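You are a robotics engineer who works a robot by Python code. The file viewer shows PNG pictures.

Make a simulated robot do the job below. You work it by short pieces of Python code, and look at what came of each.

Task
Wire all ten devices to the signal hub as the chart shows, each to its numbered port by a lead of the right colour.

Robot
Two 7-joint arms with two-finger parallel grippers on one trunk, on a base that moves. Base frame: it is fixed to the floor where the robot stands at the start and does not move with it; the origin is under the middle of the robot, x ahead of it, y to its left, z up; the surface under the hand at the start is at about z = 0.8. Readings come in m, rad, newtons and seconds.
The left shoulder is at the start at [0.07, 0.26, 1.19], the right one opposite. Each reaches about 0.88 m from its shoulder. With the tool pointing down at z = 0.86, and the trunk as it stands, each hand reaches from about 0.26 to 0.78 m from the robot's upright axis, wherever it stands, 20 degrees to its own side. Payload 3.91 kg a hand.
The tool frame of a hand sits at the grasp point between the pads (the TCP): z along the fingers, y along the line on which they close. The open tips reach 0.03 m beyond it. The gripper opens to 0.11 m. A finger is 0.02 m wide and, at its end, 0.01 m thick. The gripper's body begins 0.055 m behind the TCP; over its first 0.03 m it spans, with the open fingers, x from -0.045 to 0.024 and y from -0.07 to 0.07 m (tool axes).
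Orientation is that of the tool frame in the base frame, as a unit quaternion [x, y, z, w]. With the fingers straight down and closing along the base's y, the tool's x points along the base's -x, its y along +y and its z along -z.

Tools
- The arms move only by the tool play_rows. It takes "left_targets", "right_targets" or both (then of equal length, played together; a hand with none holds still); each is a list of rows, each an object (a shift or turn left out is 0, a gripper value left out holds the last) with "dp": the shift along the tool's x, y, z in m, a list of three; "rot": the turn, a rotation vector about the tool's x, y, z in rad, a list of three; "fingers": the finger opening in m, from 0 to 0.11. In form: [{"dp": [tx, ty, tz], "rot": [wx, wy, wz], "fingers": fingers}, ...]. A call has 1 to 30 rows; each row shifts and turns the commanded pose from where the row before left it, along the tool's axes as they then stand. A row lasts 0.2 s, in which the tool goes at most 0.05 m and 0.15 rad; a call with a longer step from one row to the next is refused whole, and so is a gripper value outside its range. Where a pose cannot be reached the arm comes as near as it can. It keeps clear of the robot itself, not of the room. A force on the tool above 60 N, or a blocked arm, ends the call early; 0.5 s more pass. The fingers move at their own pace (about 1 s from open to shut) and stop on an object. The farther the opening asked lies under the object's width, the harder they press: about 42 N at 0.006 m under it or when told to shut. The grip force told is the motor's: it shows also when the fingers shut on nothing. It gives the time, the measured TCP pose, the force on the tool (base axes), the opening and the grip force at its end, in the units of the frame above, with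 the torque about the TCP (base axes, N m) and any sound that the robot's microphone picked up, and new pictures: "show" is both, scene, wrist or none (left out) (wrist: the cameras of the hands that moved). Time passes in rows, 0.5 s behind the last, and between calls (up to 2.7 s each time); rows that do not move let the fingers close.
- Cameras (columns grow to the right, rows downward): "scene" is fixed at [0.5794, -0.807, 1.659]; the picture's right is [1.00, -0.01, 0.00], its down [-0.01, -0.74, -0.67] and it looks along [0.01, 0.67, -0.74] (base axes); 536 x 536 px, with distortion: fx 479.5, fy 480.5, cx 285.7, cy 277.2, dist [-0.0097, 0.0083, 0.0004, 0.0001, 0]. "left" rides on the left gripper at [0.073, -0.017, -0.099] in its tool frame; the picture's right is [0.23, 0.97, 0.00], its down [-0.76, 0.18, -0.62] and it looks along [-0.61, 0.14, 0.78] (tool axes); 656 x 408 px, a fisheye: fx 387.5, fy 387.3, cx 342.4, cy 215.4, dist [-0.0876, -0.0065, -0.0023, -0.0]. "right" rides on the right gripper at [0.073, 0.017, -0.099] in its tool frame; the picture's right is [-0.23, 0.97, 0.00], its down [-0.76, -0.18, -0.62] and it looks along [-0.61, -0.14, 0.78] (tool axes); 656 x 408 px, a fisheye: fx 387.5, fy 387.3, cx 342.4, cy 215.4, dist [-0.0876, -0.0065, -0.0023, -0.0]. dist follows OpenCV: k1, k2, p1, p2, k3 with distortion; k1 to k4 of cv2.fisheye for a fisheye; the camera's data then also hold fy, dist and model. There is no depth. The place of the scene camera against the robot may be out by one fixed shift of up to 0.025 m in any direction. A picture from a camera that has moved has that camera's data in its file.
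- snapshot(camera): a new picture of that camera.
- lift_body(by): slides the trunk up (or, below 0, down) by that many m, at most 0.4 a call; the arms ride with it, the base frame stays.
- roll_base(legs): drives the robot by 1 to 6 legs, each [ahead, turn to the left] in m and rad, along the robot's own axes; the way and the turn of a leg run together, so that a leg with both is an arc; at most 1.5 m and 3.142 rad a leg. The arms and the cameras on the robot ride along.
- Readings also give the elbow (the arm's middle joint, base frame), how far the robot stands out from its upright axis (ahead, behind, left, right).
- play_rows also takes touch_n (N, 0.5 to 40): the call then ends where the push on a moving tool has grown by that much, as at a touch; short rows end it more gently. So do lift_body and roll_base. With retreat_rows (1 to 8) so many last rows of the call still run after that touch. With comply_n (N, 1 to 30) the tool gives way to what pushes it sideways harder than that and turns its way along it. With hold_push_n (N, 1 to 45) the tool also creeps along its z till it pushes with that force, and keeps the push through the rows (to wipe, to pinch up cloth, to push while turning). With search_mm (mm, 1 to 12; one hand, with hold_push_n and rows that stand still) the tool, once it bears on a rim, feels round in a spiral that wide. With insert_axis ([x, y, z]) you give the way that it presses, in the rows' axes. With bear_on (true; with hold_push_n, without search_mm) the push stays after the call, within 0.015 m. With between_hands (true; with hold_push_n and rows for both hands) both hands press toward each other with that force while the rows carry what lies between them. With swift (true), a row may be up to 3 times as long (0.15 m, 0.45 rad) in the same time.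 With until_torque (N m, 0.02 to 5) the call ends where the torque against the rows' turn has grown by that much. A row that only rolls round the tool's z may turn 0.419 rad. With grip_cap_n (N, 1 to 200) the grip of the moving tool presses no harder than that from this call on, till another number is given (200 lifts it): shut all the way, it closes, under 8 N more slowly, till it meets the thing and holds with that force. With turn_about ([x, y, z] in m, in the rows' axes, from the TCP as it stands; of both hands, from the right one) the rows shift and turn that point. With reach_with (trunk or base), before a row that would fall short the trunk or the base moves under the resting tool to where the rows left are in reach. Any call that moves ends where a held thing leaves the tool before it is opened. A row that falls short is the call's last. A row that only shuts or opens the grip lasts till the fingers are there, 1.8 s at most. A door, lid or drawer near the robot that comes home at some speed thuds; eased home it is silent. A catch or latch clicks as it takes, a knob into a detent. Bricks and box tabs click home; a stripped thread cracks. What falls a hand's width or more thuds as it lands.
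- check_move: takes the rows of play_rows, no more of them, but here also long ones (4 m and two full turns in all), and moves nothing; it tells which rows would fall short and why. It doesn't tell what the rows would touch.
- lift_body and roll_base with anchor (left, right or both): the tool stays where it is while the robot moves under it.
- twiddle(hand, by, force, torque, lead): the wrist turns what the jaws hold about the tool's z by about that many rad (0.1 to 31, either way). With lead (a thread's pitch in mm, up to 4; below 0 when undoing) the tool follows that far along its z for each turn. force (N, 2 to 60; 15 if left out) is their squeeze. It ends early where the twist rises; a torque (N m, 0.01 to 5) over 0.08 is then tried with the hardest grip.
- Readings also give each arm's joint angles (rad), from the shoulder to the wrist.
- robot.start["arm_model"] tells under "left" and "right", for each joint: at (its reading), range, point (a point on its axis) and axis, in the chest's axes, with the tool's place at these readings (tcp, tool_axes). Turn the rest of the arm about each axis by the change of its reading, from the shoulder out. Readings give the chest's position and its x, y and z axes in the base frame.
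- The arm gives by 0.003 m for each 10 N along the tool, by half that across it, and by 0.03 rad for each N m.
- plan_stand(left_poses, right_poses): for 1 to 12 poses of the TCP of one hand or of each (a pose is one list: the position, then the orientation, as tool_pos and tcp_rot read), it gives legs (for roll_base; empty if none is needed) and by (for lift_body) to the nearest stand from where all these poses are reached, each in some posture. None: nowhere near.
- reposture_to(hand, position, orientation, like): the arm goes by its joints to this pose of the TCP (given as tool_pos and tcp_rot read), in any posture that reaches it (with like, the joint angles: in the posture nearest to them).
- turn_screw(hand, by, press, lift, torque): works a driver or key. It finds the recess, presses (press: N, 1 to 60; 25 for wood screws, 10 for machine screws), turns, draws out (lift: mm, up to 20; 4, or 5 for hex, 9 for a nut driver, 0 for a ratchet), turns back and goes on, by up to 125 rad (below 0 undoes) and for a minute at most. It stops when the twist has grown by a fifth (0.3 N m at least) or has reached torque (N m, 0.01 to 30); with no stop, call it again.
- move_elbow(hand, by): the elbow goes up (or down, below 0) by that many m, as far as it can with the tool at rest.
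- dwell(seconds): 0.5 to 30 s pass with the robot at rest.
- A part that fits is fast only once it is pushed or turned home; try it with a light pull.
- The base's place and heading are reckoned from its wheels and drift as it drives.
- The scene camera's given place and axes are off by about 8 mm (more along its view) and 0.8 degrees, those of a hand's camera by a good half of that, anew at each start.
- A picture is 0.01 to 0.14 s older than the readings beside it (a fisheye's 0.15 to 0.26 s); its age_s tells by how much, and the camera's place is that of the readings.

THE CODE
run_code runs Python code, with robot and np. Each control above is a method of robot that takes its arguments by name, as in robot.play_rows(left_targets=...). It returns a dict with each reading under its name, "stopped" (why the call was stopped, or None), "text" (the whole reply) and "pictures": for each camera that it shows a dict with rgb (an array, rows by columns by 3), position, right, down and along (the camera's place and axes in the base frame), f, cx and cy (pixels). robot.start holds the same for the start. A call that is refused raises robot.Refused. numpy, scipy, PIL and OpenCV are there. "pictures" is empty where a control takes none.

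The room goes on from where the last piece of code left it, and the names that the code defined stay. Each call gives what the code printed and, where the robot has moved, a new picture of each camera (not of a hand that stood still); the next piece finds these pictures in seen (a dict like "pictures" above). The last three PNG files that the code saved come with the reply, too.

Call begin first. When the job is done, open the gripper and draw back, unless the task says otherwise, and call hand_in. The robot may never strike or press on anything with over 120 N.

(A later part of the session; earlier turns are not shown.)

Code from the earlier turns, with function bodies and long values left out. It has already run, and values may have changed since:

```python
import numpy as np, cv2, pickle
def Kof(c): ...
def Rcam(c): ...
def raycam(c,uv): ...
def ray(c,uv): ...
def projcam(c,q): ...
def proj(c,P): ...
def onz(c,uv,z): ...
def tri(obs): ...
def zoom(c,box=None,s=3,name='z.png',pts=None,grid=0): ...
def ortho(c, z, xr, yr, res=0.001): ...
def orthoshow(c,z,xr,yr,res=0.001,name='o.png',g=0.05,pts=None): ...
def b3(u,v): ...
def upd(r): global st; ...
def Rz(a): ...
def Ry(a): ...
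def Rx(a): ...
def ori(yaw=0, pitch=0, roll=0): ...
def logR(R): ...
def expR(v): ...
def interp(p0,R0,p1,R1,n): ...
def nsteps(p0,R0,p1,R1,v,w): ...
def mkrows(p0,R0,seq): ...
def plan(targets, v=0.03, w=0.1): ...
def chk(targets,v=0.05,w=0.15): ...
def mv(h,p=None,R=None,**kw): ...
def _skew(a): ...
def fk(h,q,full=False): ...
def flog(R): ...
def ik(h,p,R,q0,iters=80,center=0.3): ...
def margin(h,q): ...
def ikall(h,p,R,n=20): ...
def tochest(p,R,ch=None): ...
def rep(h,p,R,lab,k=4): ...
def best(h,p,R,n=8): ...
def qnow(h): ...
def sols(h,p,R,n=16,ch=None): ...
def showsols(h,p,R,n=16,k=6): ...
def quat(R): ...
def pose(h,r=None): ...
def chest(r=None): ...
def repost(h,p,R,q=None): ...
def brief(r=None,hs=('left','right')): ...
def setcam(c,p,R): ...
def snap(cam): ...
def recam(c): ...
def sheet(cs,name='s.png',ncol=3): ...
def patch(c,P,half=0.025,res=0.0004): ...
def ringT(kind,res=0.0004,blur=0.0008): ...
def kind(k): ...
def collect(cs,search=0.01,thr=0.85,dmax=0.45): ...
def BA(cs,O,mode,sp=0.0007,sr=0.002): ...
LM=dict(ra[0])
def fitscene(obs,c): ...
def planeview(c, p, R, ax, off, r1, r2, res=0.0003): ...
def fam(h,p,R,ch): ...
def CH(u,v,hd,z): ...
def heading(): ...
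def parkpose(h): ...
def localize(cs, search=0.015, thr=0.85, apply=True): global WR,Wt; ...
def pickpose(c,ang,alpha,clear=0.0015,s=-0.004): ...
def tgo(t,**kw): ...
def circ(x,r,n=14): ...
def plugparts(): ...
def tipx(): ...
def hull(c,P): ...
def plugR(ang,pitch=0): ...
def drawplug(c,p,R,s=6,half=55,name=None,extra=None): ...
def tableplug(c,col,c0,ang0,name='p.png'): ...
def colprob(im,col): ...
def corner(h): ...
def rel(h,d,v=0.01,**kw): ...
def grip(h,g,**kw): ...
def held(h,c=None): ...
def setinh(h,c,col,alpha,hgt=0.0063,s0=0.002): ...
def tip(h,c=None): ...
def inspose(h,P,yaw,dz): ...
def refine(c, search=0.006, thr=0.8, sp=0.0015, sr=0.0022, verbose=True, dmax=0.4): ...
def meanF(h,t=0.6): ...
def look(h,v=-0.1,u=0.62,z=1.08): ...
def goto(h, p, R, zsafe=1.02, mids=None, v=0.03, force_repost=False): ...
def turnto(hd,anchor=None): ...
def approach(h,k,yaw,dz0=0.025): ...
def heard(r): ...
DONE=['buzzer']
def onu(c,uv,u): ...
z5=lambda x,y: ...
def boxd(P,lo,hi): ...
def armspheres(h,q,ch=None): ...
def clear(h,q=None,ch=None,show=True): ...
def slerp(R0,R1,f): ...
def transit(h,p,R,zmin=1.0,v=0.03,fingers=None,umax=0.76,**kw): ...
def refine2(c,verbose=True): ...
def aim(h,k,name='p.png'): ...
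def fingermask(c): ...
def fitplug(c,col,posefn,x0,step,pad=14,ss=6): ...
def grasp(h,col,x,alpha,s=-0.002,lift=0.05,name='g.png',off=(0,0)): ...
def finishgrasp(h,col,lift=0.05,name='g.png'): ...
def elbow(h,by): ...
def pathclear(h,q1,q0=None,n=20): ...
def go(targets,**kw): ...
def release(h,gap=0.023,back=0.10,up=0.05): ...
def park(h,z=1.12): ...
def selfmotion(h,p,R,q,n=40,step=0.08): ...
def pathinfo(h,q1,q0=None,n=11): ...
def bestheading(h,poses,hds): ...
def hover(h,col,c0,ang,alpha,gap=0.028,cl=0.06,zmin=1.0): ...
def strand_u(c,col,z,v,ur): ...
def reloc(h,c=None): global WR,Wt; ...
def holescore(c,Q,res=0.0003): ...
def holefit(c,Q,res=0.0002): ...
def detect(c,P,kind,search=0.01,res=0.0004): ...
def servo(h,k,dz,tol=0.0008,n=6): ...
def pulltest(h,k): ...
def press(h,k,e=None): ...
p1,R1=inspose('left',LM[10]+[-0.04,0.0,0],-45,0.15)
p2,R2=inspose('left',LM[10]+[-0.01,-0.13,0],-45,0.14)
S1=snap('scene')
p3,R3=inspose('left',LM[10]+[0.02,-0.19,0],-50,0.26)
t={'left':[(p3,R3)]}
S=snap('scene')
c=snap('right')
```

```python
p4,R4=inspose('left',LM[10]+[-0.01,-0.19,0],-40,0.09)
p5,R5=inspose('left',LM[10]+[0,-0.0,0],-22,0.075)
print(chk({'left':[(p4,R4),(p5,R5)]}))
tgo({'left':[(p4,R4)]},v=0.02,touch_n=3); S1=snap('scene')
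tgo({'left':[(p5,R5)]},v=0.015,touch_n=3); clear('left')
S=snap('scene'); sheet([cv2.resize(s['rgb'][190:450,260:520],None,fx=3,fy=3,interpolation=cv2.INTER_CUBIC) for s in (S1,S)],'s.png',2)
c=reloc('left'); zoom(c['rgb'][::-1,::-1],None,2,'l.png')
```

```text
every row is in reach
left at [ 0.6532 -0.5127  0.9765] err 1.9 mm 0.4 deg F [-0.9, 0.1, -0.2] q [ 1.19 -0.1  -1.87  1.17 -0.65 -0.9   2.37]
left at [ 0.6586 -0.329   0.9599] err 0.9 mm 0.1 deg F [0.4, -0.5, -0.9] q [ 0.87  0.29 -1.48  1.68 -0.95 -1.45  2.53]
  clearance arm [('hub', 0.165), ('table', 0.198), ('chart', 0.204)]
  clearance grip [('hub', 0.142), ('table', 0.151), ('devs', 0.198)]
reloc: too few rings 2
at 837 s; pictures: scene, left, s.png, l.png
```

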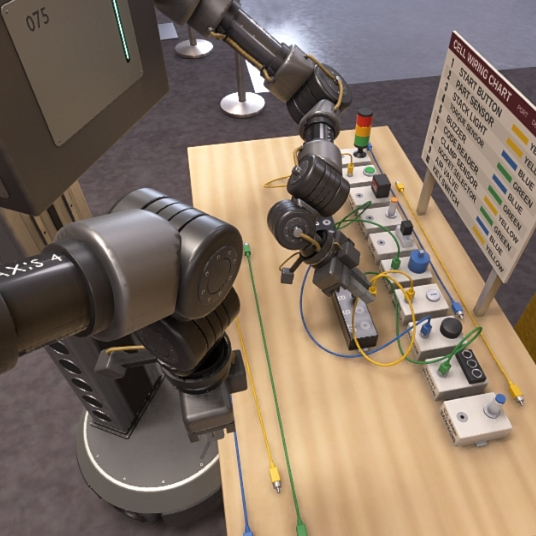

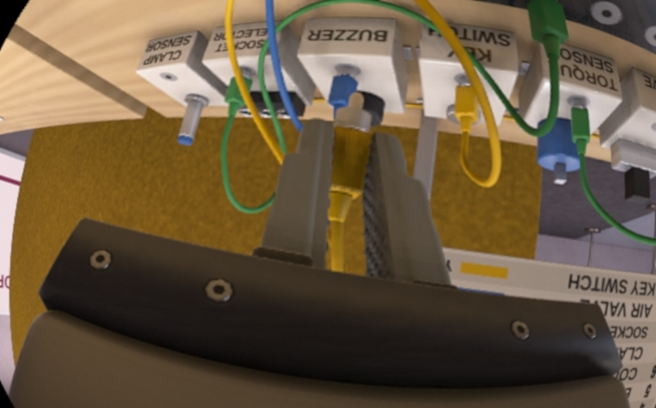

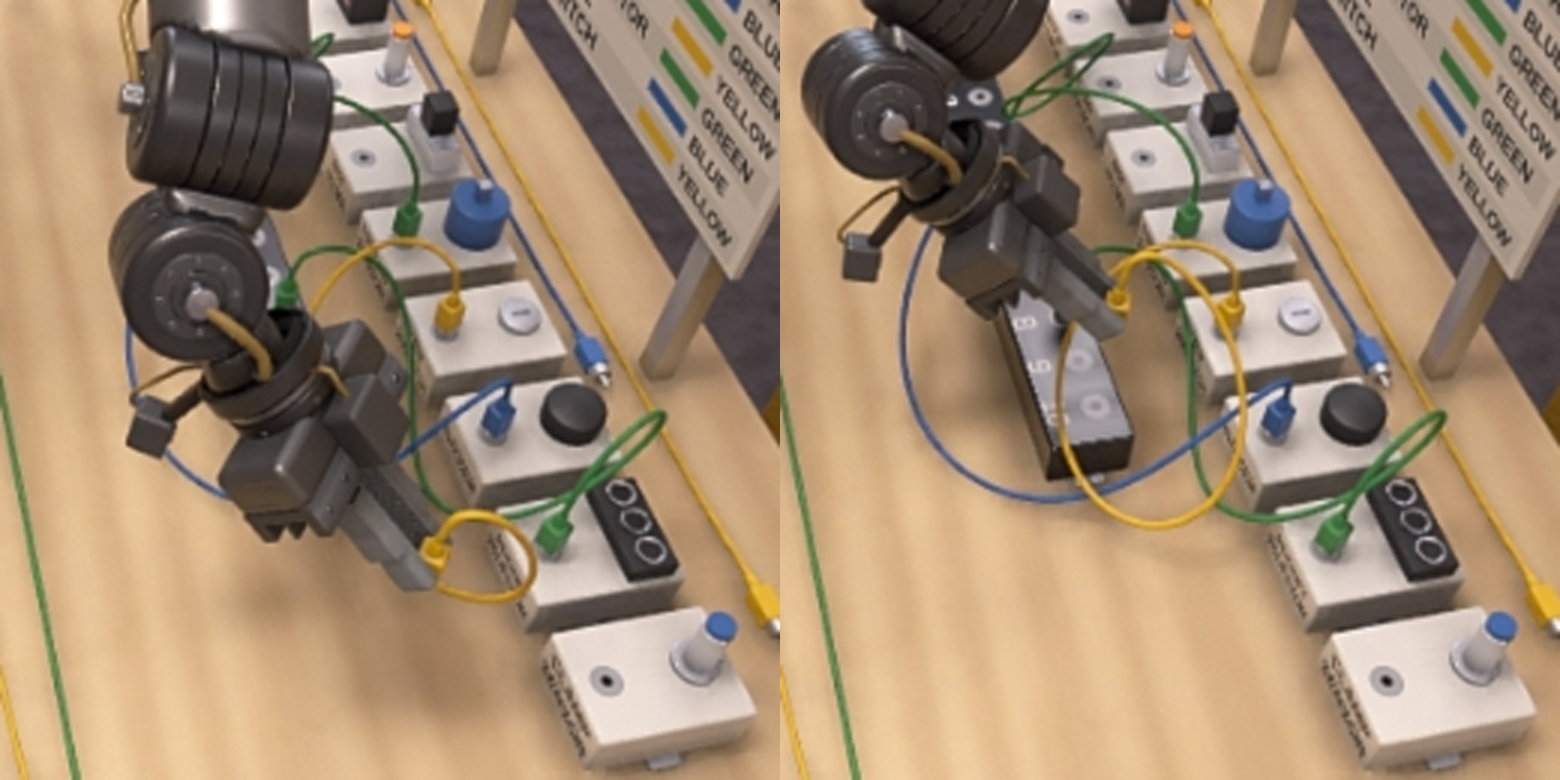

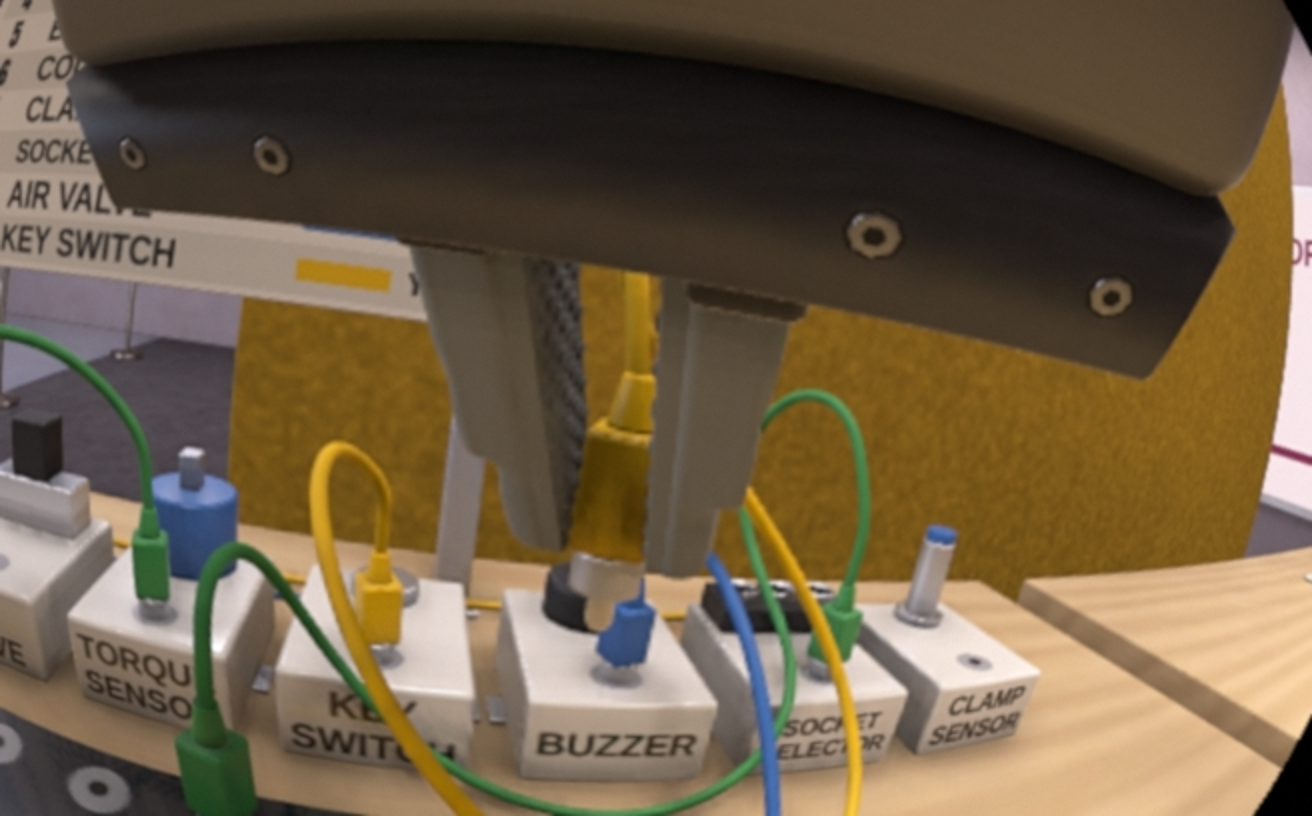

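```python
def two(a,b,box=(260,190,520,450),f=3,name='s.png'):
    sheet([cv2.resize(s['rgb'][box[1]:box[3],box[0]:box[2]],None,fx=f,fy=f,interpolation=cv2.INTER_CUBIC) for s in (a,b)],name,2)
p6,R6=inspose('left',LM[10]+[-0.085,0.0,0],-30,0.07)
p7,R7=inspose('left',LM[10]+[-0.085,0.0,0],-30,0.015)
print(chk({'left':[(p6,R6),(p7,R7)]}))
tgo({'left':[(p6,R6)]},v=0.015,touch_n=3); S1=snap('scene'); c1=snap('left')
tgo({'left':[(p7,R7)]},v=0.012,touch_n=3); clear('left')
S=snap('scene'); two(S1,S)
c=reloc('left'); zoom(c['rgb'][::-1,::-1],None,2,'l.png')
```

```text
every row is in reach
left at [ 0.5723 -0.3273  0.9564] err 2.4 mm 0.3 deg F [-0.1, -0.2, -0.1] q [ 0.76  0.25 -1.51  1.83 -0.96 -1.59  2.48]
left at [ 0.5756 -0.3263  0.9012] err 1.3 mm 0.4 deg F [-0.1, -0.8, -0.1] q [ 0.96  0.18 -1.95  1.67 -0.69 -1.42  2.64]
  clearance arm [('table', 0.139), ('hub', 0.15), ('chart', 0.211)]
  clearance grip [('table', 0.092), ('hub', 0.114), ('devs', 0.215)]
reloc n=5 hand shift [ 1. -2.  0.] yaw -0.15 px 0.07
at 844 s; pictures: scene, left, s.png, l.png
```

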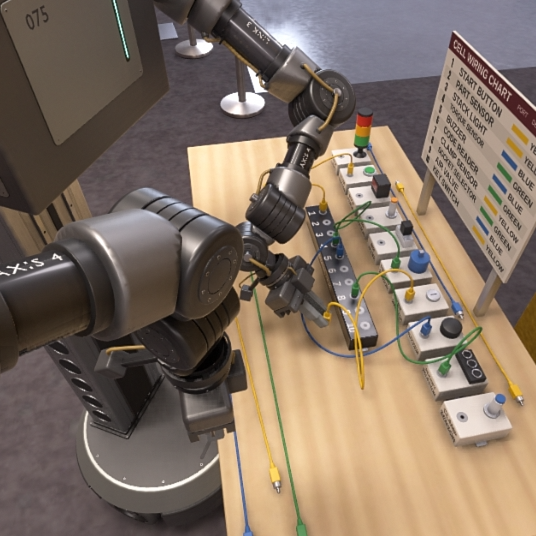

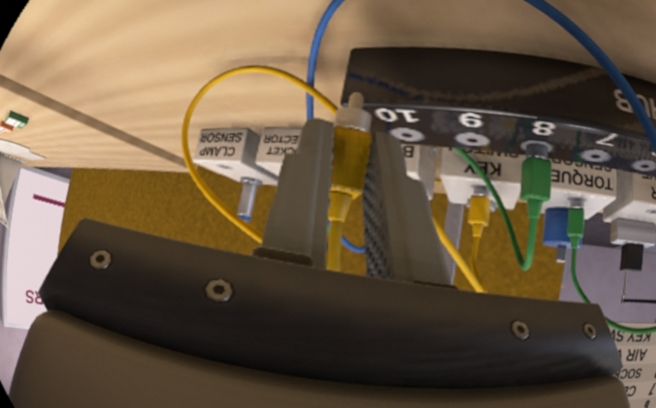

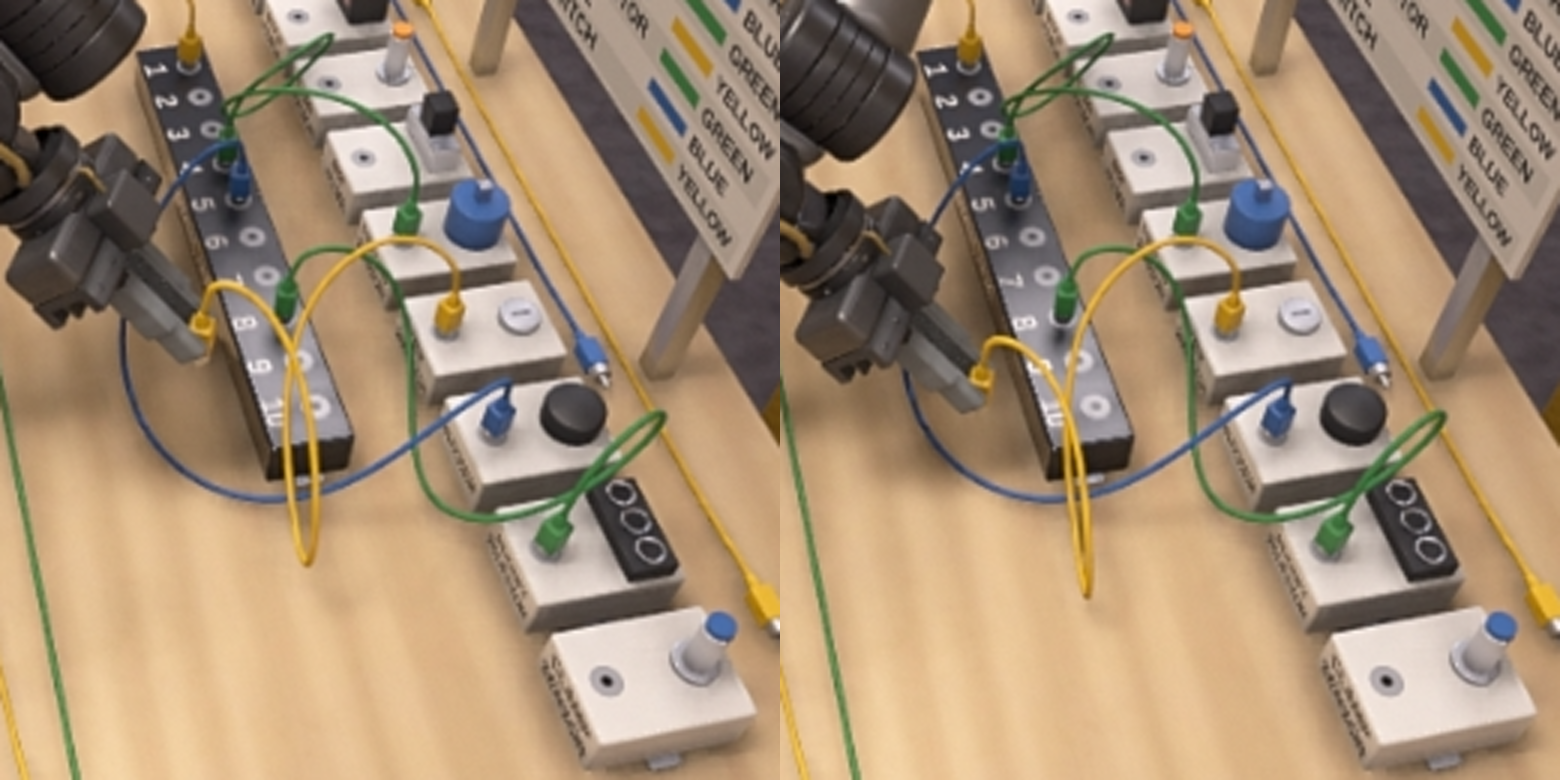

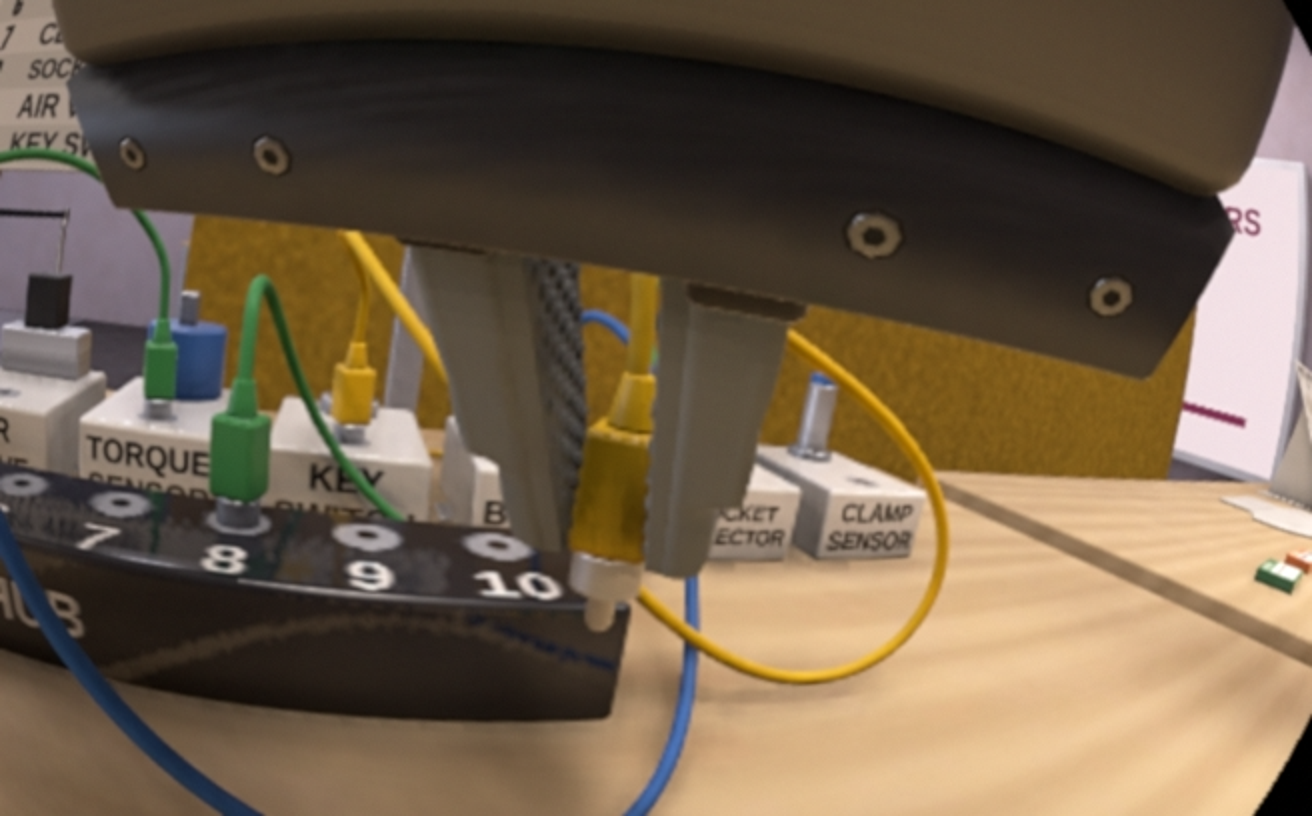

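```python
p,R=inspose('left',LM[10],-20,0.012)
r=tgo({'left':[(p,R)]},v=0.008,touch_n=3); clear('left')
c=reloc('left')
e,c=servo('left',10,0.005); e,c=aim('left',10)
S=snap('scene'); zoom(S,(260,190,520,450),4,'z.png'); zoom(c['rgb'][::-1,::-1],None,2,'l.png')
```

```text
left at [ 0.6582 -0.3316  0.8967] err 1.8 mm 0.3 deg F [-0.4, -0.7, -0.8] q [ 0.96  0.22 -1.84  1.5  -0.61 -1.32  2.55]
  clearance arm [('hub', 0.105), ('table', 0.135), ('devs', 0.188)]
  clearance grip [('hub', 0.079), ('table', 0.088), ('devs', 0.156)]
reloc n=4 hand shift [-2.6 -0.7  0. ] yaw -0.46 px 0.08
  socket-tip [  0.5   2.6 -11.8] rings [7, 9, 10, 'clamp'] corr [ 2.2 -0.2  0.7] px 0.11 tilt 0.2
  socket-tip [-0.   0.2 -6.8] rings [7, 9, 10, 'clamp'] corr [ 1.3 -0.1  1.2] px 0.09 tilt 0.2
  socket-tip [-0.   0.2 -6.8] rings [7, 9, 10, 'clamp'] corr [ 1.3 -0.1  1.2] px 0.09 tilt 0.2
at 849 s; pictures: scene, left, p.png, z.png, l.png
```

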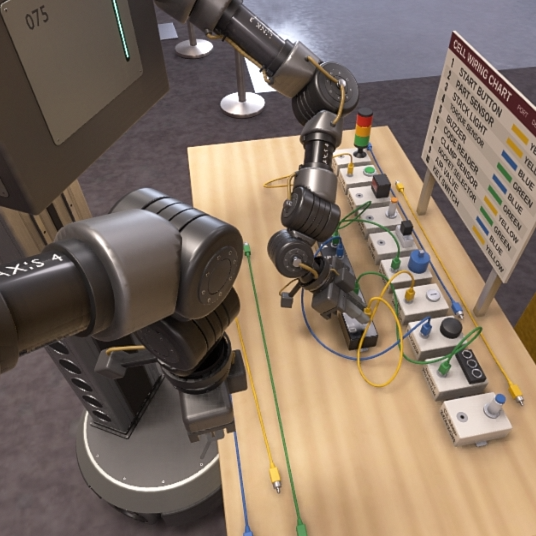

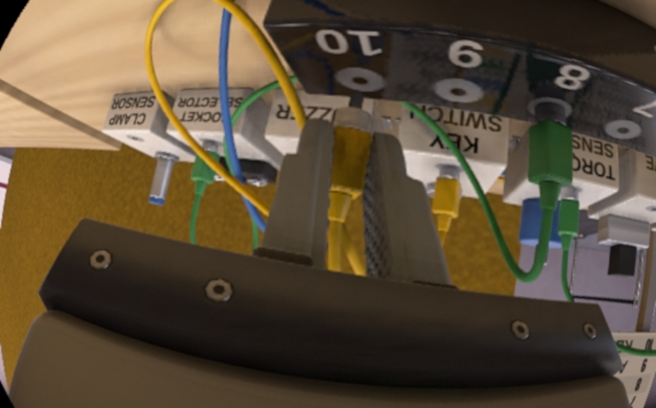

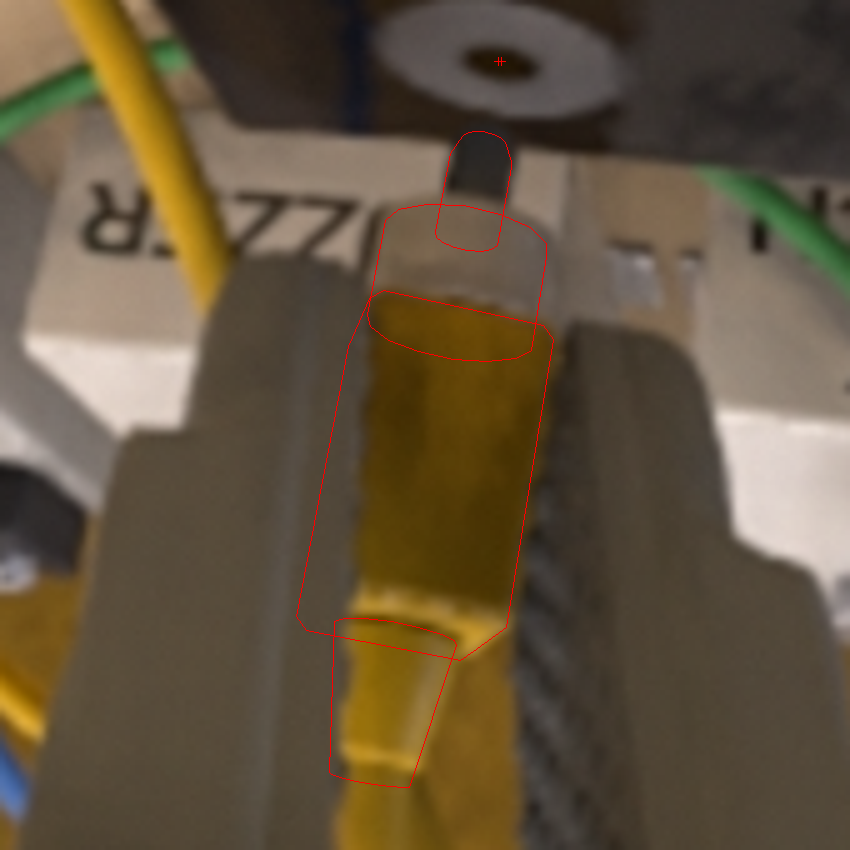

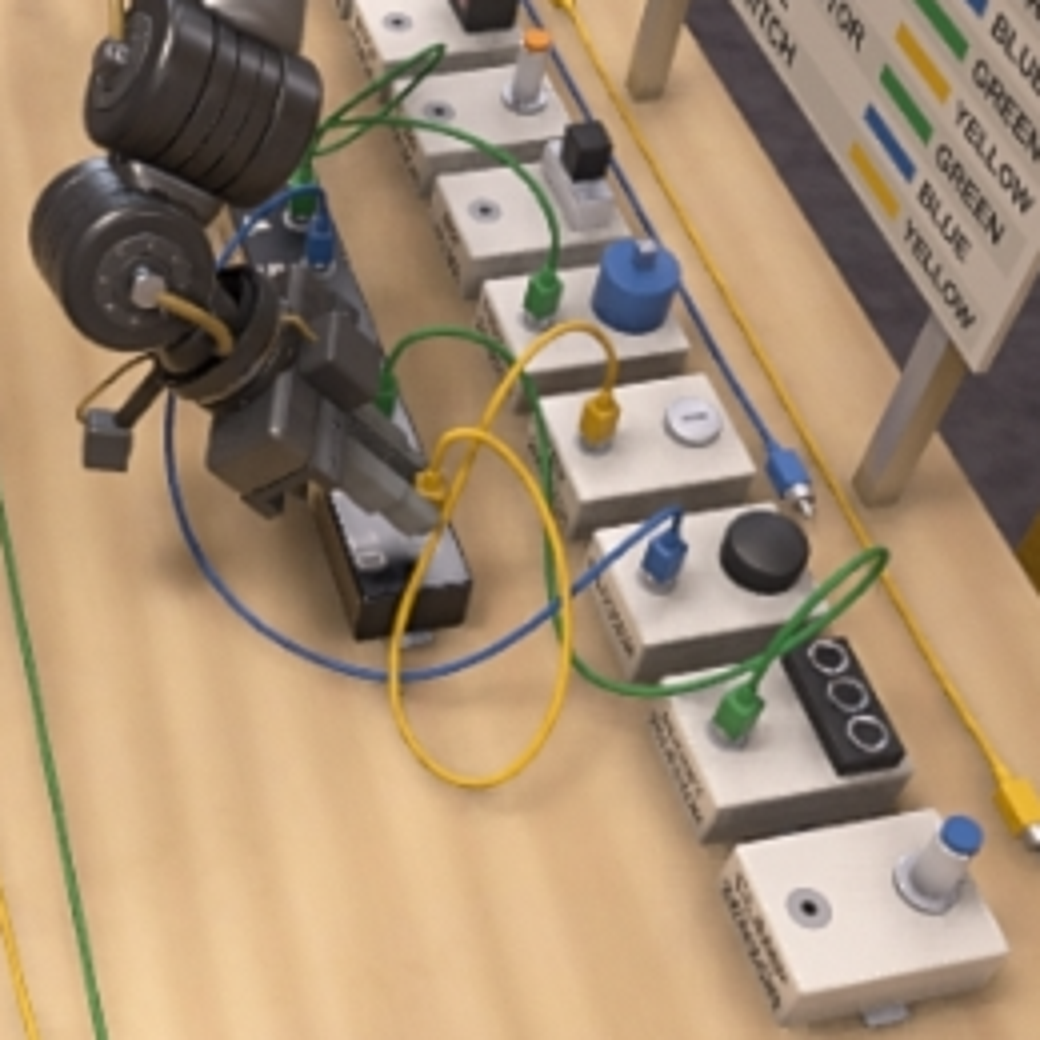

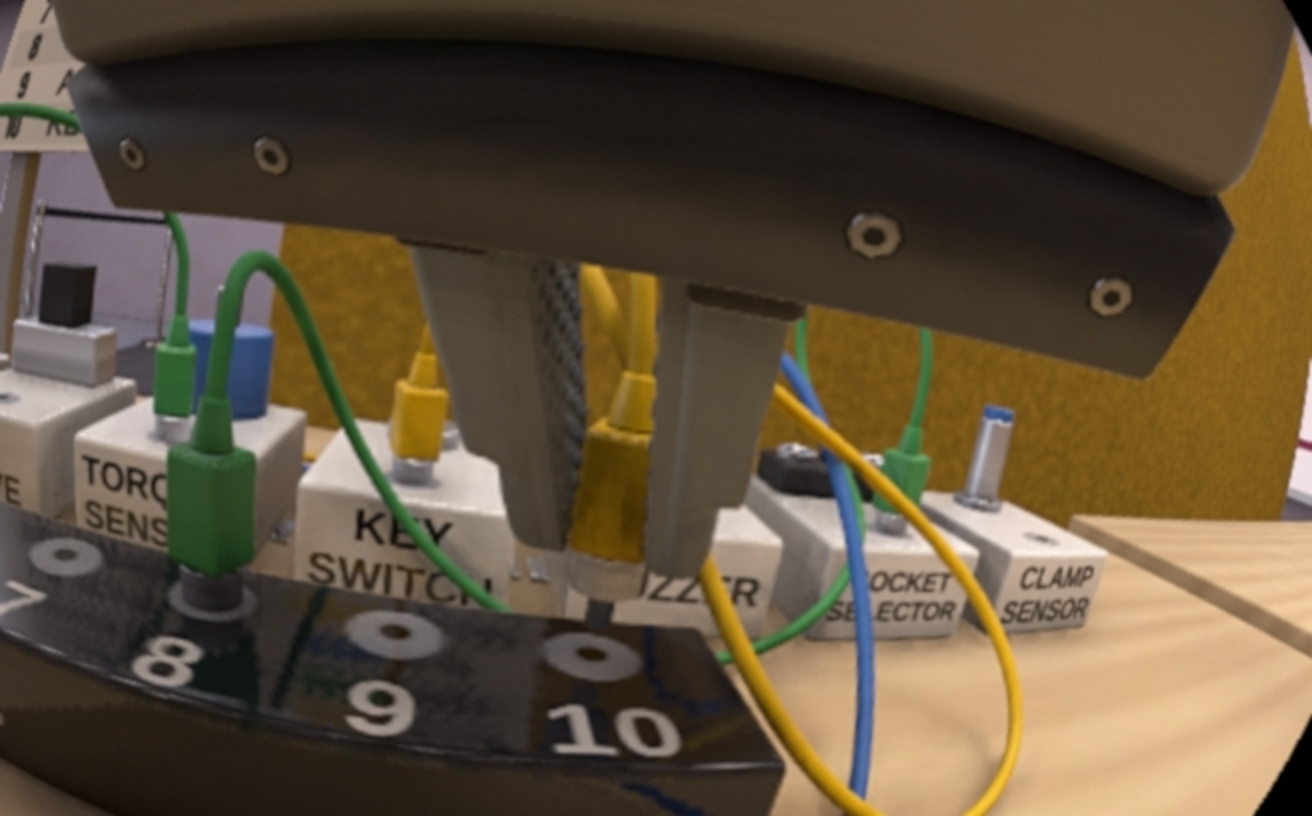

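```python
press('left',10,e); release('left')
```

```text
joint margin 0.45
  socket-tip [-0.4  0.2  4. ] rings [7, 9, 'clamp'] corr [ 1.9 -0.5  0.6] px 0.13 tilt 0.9
touch F [ 2.8 -3.1  0.7] []
  socket-tip [-0.4  0.4  9.3] rings [7, 9, 'clamp'] corr [2.1 0.9 1. ] px 0.04 tilt 1.3
push F [ 3.6 -1.9 15.3] ['heard: snap'] None
pull F [-0.2  1.  -6.1] rise 0.4 mm []
  socket-tip [-0.5  0.3  9.4] rings [7, 9, 'clamp'] corr [1.6 0.2 1. ] px 0.08 tilt 0.2
left p [ 0.6565 -0.3318  0.8757] F [-1.2 -0.1  0.3] T [0.04, 0.0, -0.02] gap 0.0227 0.0 q [ 0.96  0.2  -1.92  1.44 -0.51 -1.28  2.53]
left p [ 0.6054 -0.3157  0.9982] F [0.7 0.9 0.4] T [0.0, -0.01, 0.01] gap 0.0227 0.0 q [ 0.29  0.06 -0.6   1.89 -0.82 -1.78  1.56]
  clearance arm [('table', 0.174), ('hub', 0.19), ('devs', 0.284)]
  clearance grip [('hub', 0.2), ('table', 0.225), ('devs', 0.261)]
at 870 s; pictures: scene, left, p.png, s.png
```

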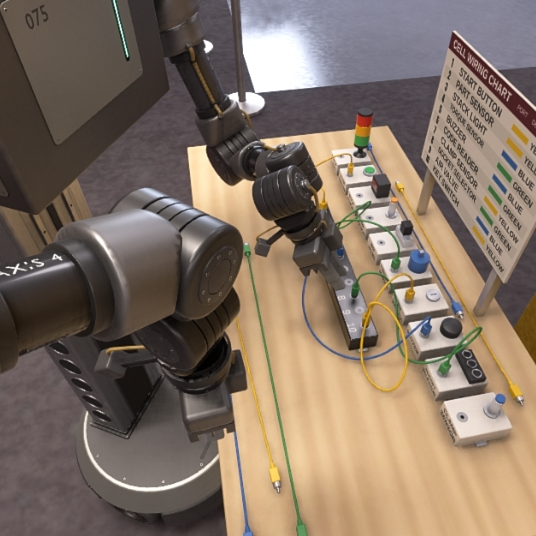

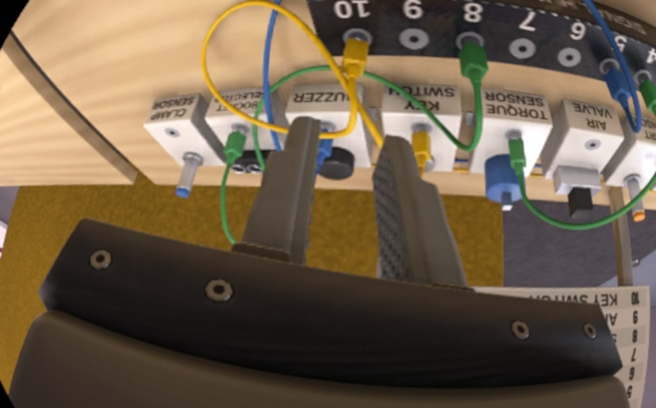

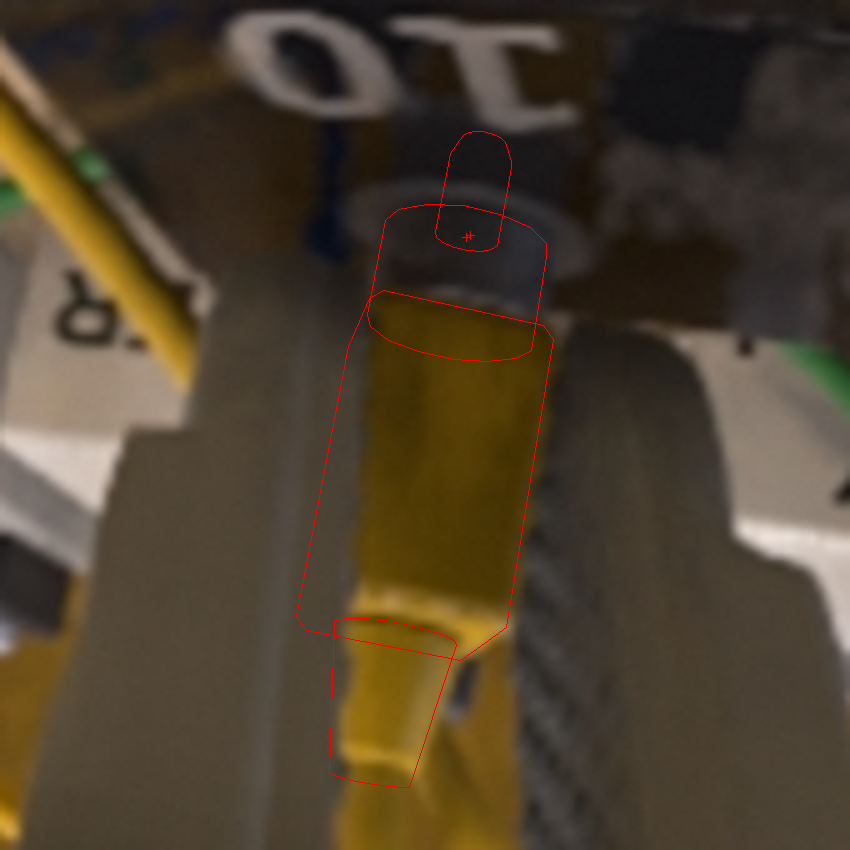

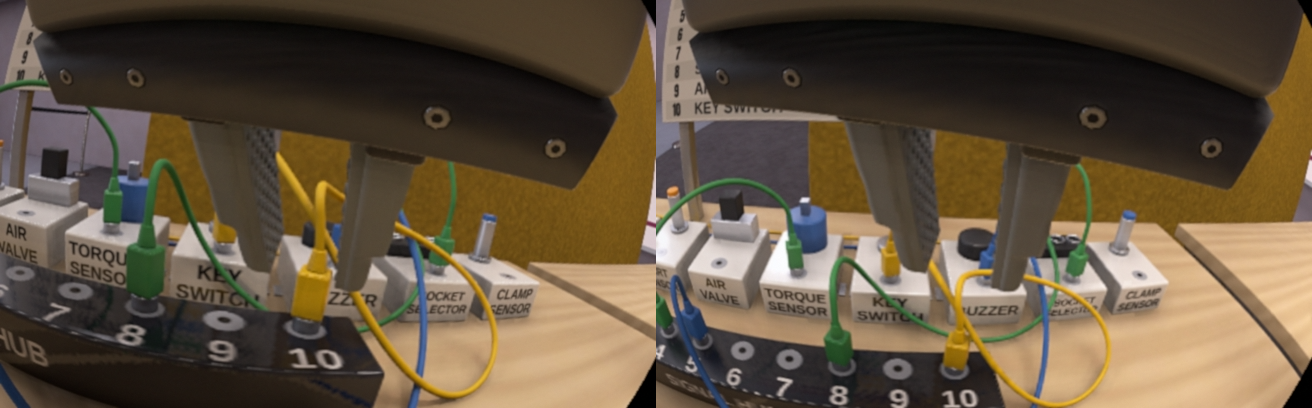

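```python
park('left')
bestheading('right',[pickpose((0.47,-0.68),-90,45),pickpose((0.47,-0.68),-90,45,0.1),inspose('right',LM[6],15,0),inspose('right',LM[6],15,0.1)],(20,30,40,45,50,55,60))
print(DONE)
```

```text
park path clearance [0.1306 0.1882] zmin 1.00
left p [ 0.6734 -0.0943  1.1191] F [0.4 0.4 1.6] T [0.01, -0.03, 0.0] gap 0.0227 0.1 q [ 1.83  0.78 -2.1   2.2  -1.18 -0.05  2.32]
20 [('0.38', 'j2=0.97'), ('0.10', 'j2=1.10'), ('0.46', 'j2=0.60'), ('0.38', 'j2=0.68')]
30 [('0.52', 'j2=1.10'), ('0.29', 'j2=1.26'), ('0.18', 'j2=0.68'), ('0.28', 'j2=0.86')]
40 [('0.62', 'j2=1.12'), ('0.45', 'j2=1.33'), ('-1.00', None), ('0.19', 'j2=0.96')]
45 [('0.65', 'j2=1.11'), ('0.43', 'j2=1.32'), ('0.23', 'j2=0.73'), ('0.10', 'j2=1.07')]
50 [('0.71', 'j2=1.08'), ('0.40', 'j2=1.28'), ('0.26', 'j2=0.70'), ('0.02', 'j2=1.10')]
55 [('0.74', 'j2=1.04'), ('0.52', 'j2=1.25'), ('-1.00', None), ('-1.00', None)]
60 [('0.60', 'j2=0.97'), ('0.42', 'j2=1.16'), ('-1.00', None), ('-1.00', None)]
['buzzer', 5, 'start', 1, 8, 'socket', 4, 'torque', 'key', 10]
at 873 s; pictures: scene, left
```

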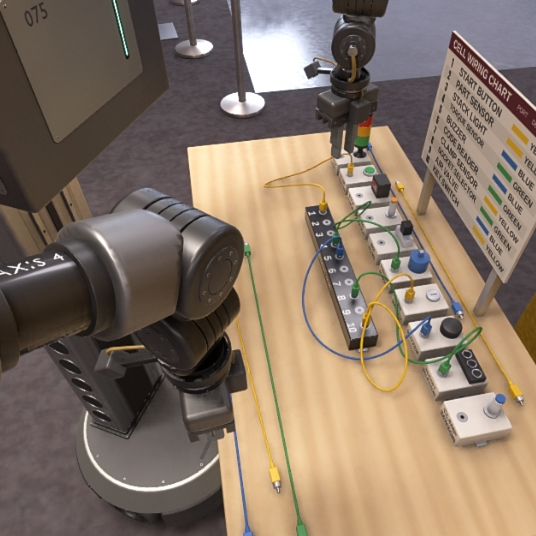

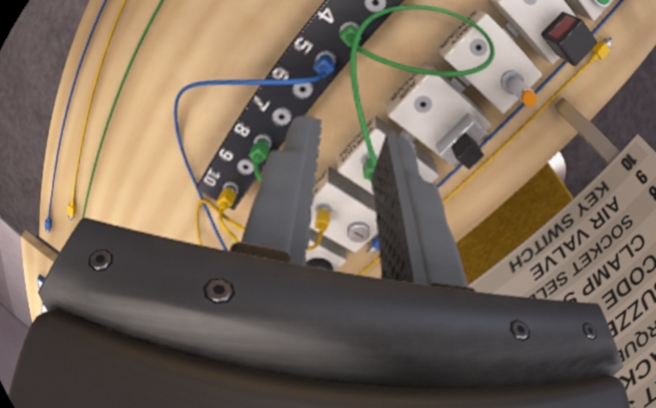

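```python
turnto(30); c=reloc('right')
x=hover('right','g',(0.47,-0.68),-90,45,cl=0.05)
c=snap('right'); zoom(c,None,2,'r.png')
```

```text
heading 30.7 chest [ 0.1613 -0.1339  1.418 ] None
reloc n=5 hand shift [0.3 4.5 0. ] yaw 0.71 px 0.14
margin 0.55 [ 0.3238  1.1079 -1.8849  1.6009 -0.9127 -0.9237  1.2991]
  clearance arm [('table', 0.068), ('hub', 0.175), ('devs', 0.222)]
  clearance grip [('table', 0.039), ('hub', 0.237), ('devs', 0.238)]
right at [ 0.5651 -0.5156  1.0317] err 177.3 mm 17.0 deg F [0.3, 0.9, -0.1] q [ 1.56  1.28 -2.49  2.37 -1.46 -0.57  1.91]
FELL SHORT: ['right hand out of reach, approached as far as the arm can: row 14 (row 14: joint 3, 5 at its end (1 is at the shoulder); short by 0.03 m and 0.052 rad)']
right at [ 0.4672 -0.6623  0.879 ] err 2.8 mm 0.3 deg F [0.0, -0.7, -0.1] q [ 0.57  1.16 -2.18  1.79 -1.   -0.93  1.5 ]
  clearance arm [('table', 0.117), ('hub', 0.2), ('devs', 0.246)]
  clearance grip [('table', 0.088), ('devs', 0.248), ('hub', 0.253)]
plug [  0.4676  -0.6855 -89.9544] cover 0.82
at 890 s; pictures: scene, right, left, p.png, r.png
```

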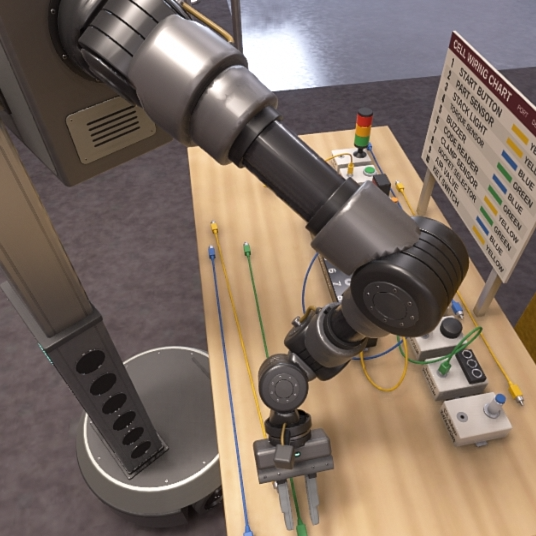

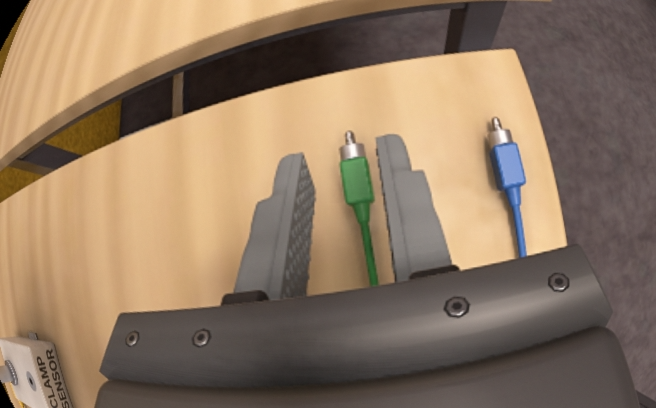

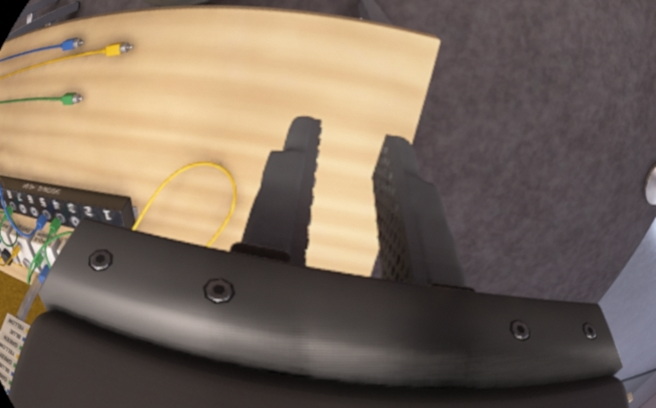

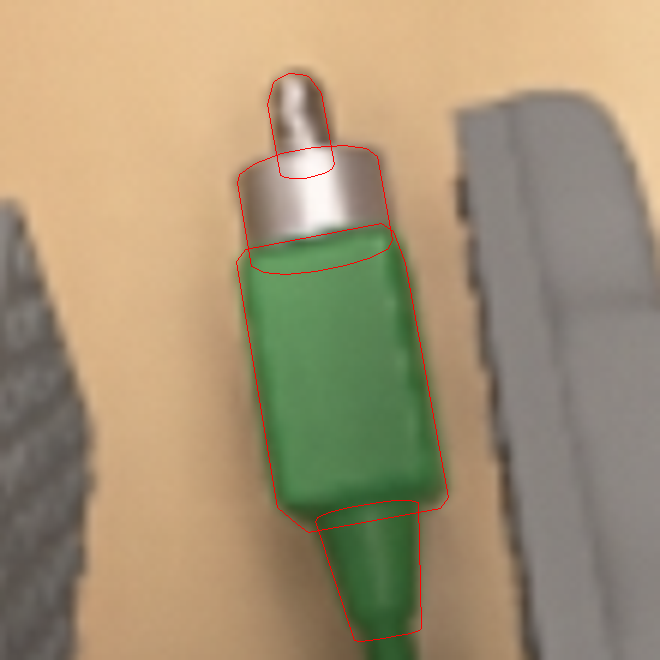

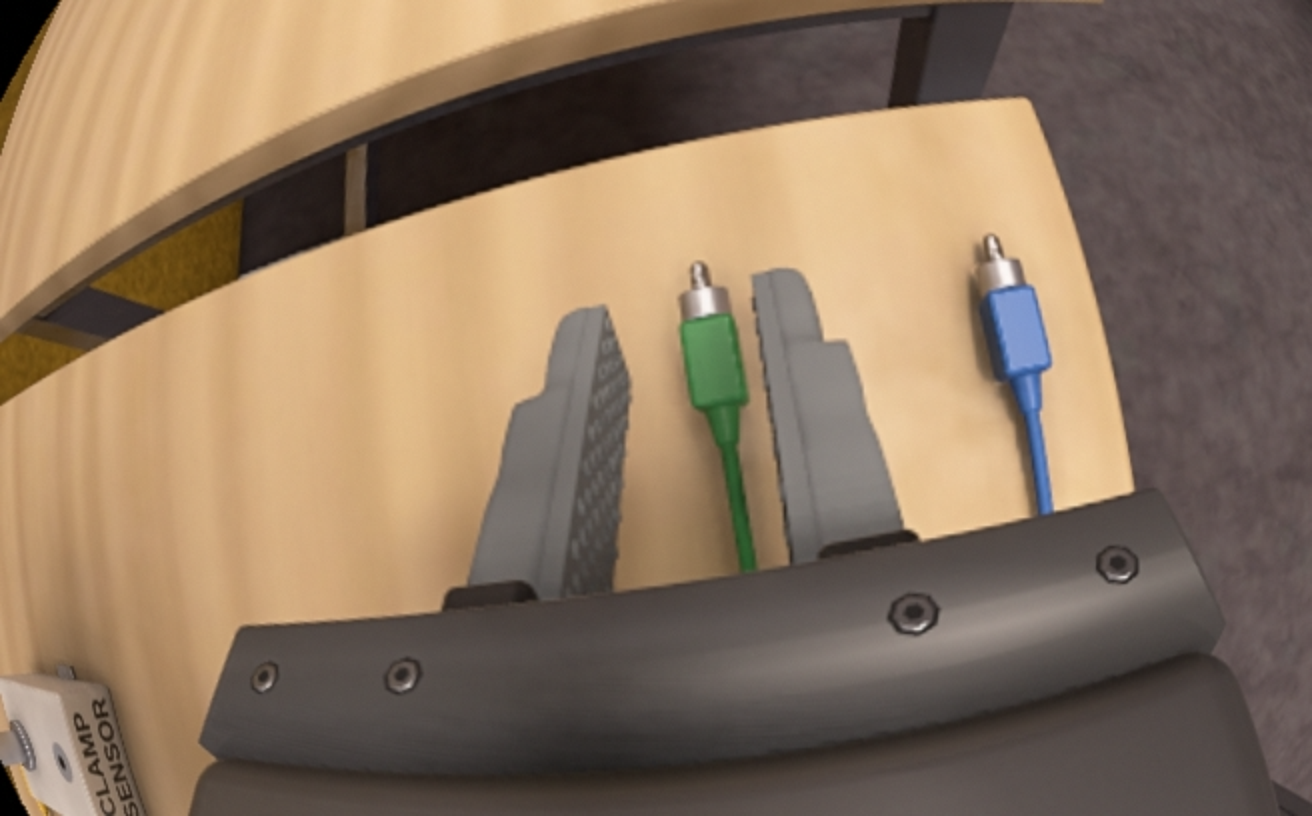

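```python
grasp('right','g',x,45)
t={'right':[((0.52,-0.60,0.97),ori(88,-25)),((0.62,-0.46,1.06),ori(62,0))]}
print(chk(t))
```

```text
plug [  0.4693  -0.6836 -89.6303] cover 0.80
plug [  0.4677  -0.6821 -89.1686] cover 0.83
touch True corner height -0.1 mm F [0.3, 0.2, -0.1]
right p [ 0.4669 -0.666   0.8279] F [-0.2 -0.3  0.9] T [0.0, 0.01, -0.02] gap 0.0139 42.3 q [ 0.49  1.06 -2.17  1.61 -0.84 -0.88  1.4 ]
in hand: s=4.3 mm cover 0.82
right p [ 0.4689 -0.6664  0.8792] F [ 0.3 -0.5  0.1] T [-0.06, 0.05, 0.01] gap 0.0139 41.8 q [ 0.52  1.19 -2.11  1.79 -0.97 -0.96  1.43]
every row is in reach
at 899 s; pictures: scene, right, g.png
```

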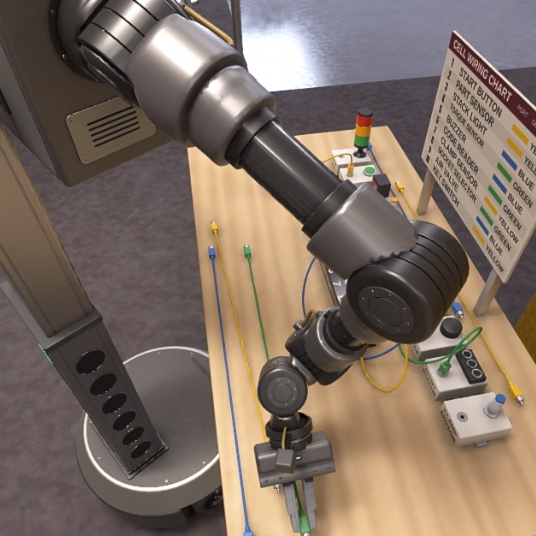

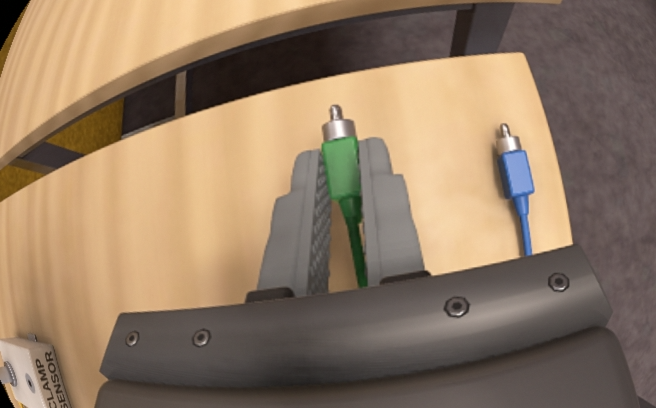

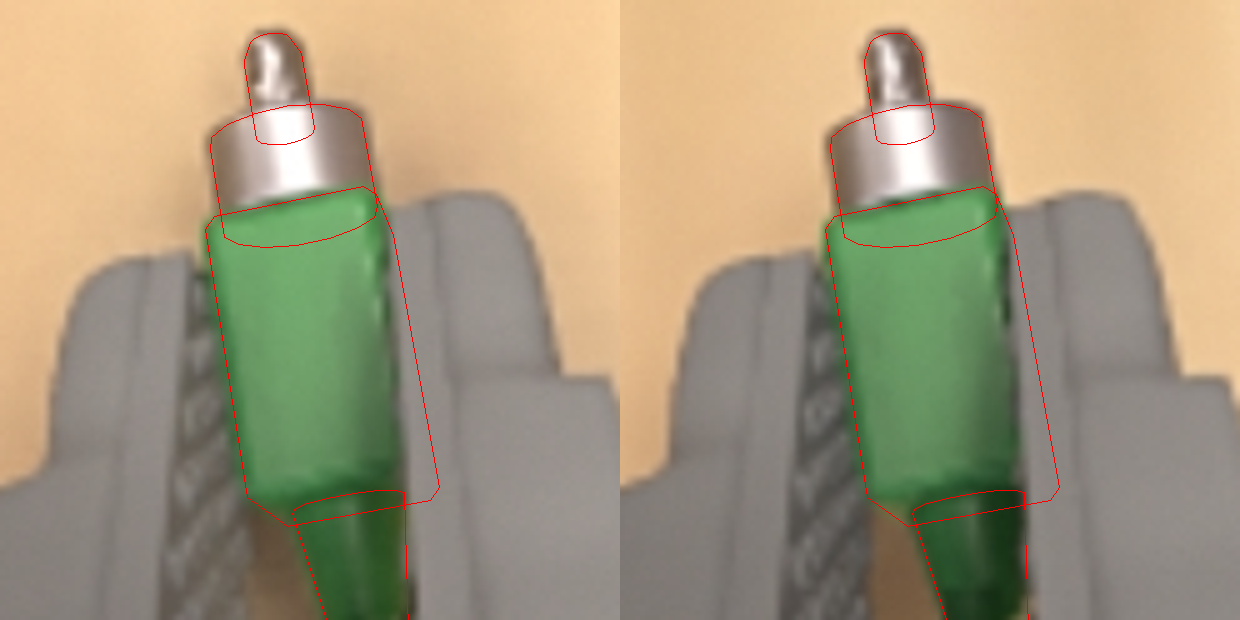

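```python
t={'right':[((0.52,-0.60,0.97),ori(88,-25)),((0.64,-0.46,1.06),ori(62,0))]}
tgo(t,v=0.025,touch_n=4); S1=snap('scene')
turnto(10,'right'); brief(hs=('right',))
bestheading('right',[inspose('right',LM[6],y,dz) for y in (10,20) for dz in (0,0.1)],(0,5,10,15))
p,R=inspose('right',LM[6]+[0,-0.02,0],25,0.12)
print(chk({'right':[(p,R)]}))
tgo({'right':[(p,R)]},v=0.025,touch_n=4); clear('right')
c=reloc('right'); zoom(c['rgb'][::-1,::-1],None,2,'r.png'); cl=snap('left'); zoom(cl,None,2,'l.png')
```

```text
right at [ 0.6401 -0.4603  1.059 ] err 1.0 mm 0.5 deg F [0.3, 0.8, 1.0] q [ 1.    1.68 -1.49  2.24 -1.14 -0.24  1.54]
heading 10.1 chest [ 0.1611 -0.1369  1.4192] None
right p [ 0.6399 -0.4583  1.0594] F [-0.3  0.3 -0.5] T [-0.03, -0.03, 0.0] gap 0.0139 42.3 q [ 1.24  1.07 -1.47  2.   -1.47 -0.22  1.57]
0 [('0.69', 'j2=0.30'), ('0.64', 'j2=0.38'), ('0.78', 'j2=0.38'), ('0.62', 'j2=0.37')]
5 [('0.64', 'j2=0.38'), ('0.57', 'j2=0.46'), ('0.78', 'j2=0.46'), ('0.55', 'j2=0.45')]
10 [('0.58', 'j2=0.44'), ('0.51', 'j2=0.54'), ('0.73', 'j2=0.53'), ('0.49', 'j2=0.52')]
15 [('0.48', 'j2=0.50'), ('0.47', 'j2=0.57'), ('0.67', 'j2=0.59'), ('0.43', 'j2=0.66')]
every row is in reach
right at [ 0.6577 -0.2085  1.0084] err 1.9 mm 0.2 deg F [0.3, 0.3, 0.4] q [ 0.83  0.73 -1.62  2.11 -0.05 -1.19  1.48]
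  clearance arm [('hub', 0.211), ('table', 0.246), ('devs', 0.265)]
  clearance grip [('hub', 0.19), ('table', 0.2), ('devs', 0.232)]
reloc n=3 hand shift [-1.2 -0.   0. ] yaw -0.22 px 0.46
at 927 s; pictures: scene, right, left, r.png, l.png
```

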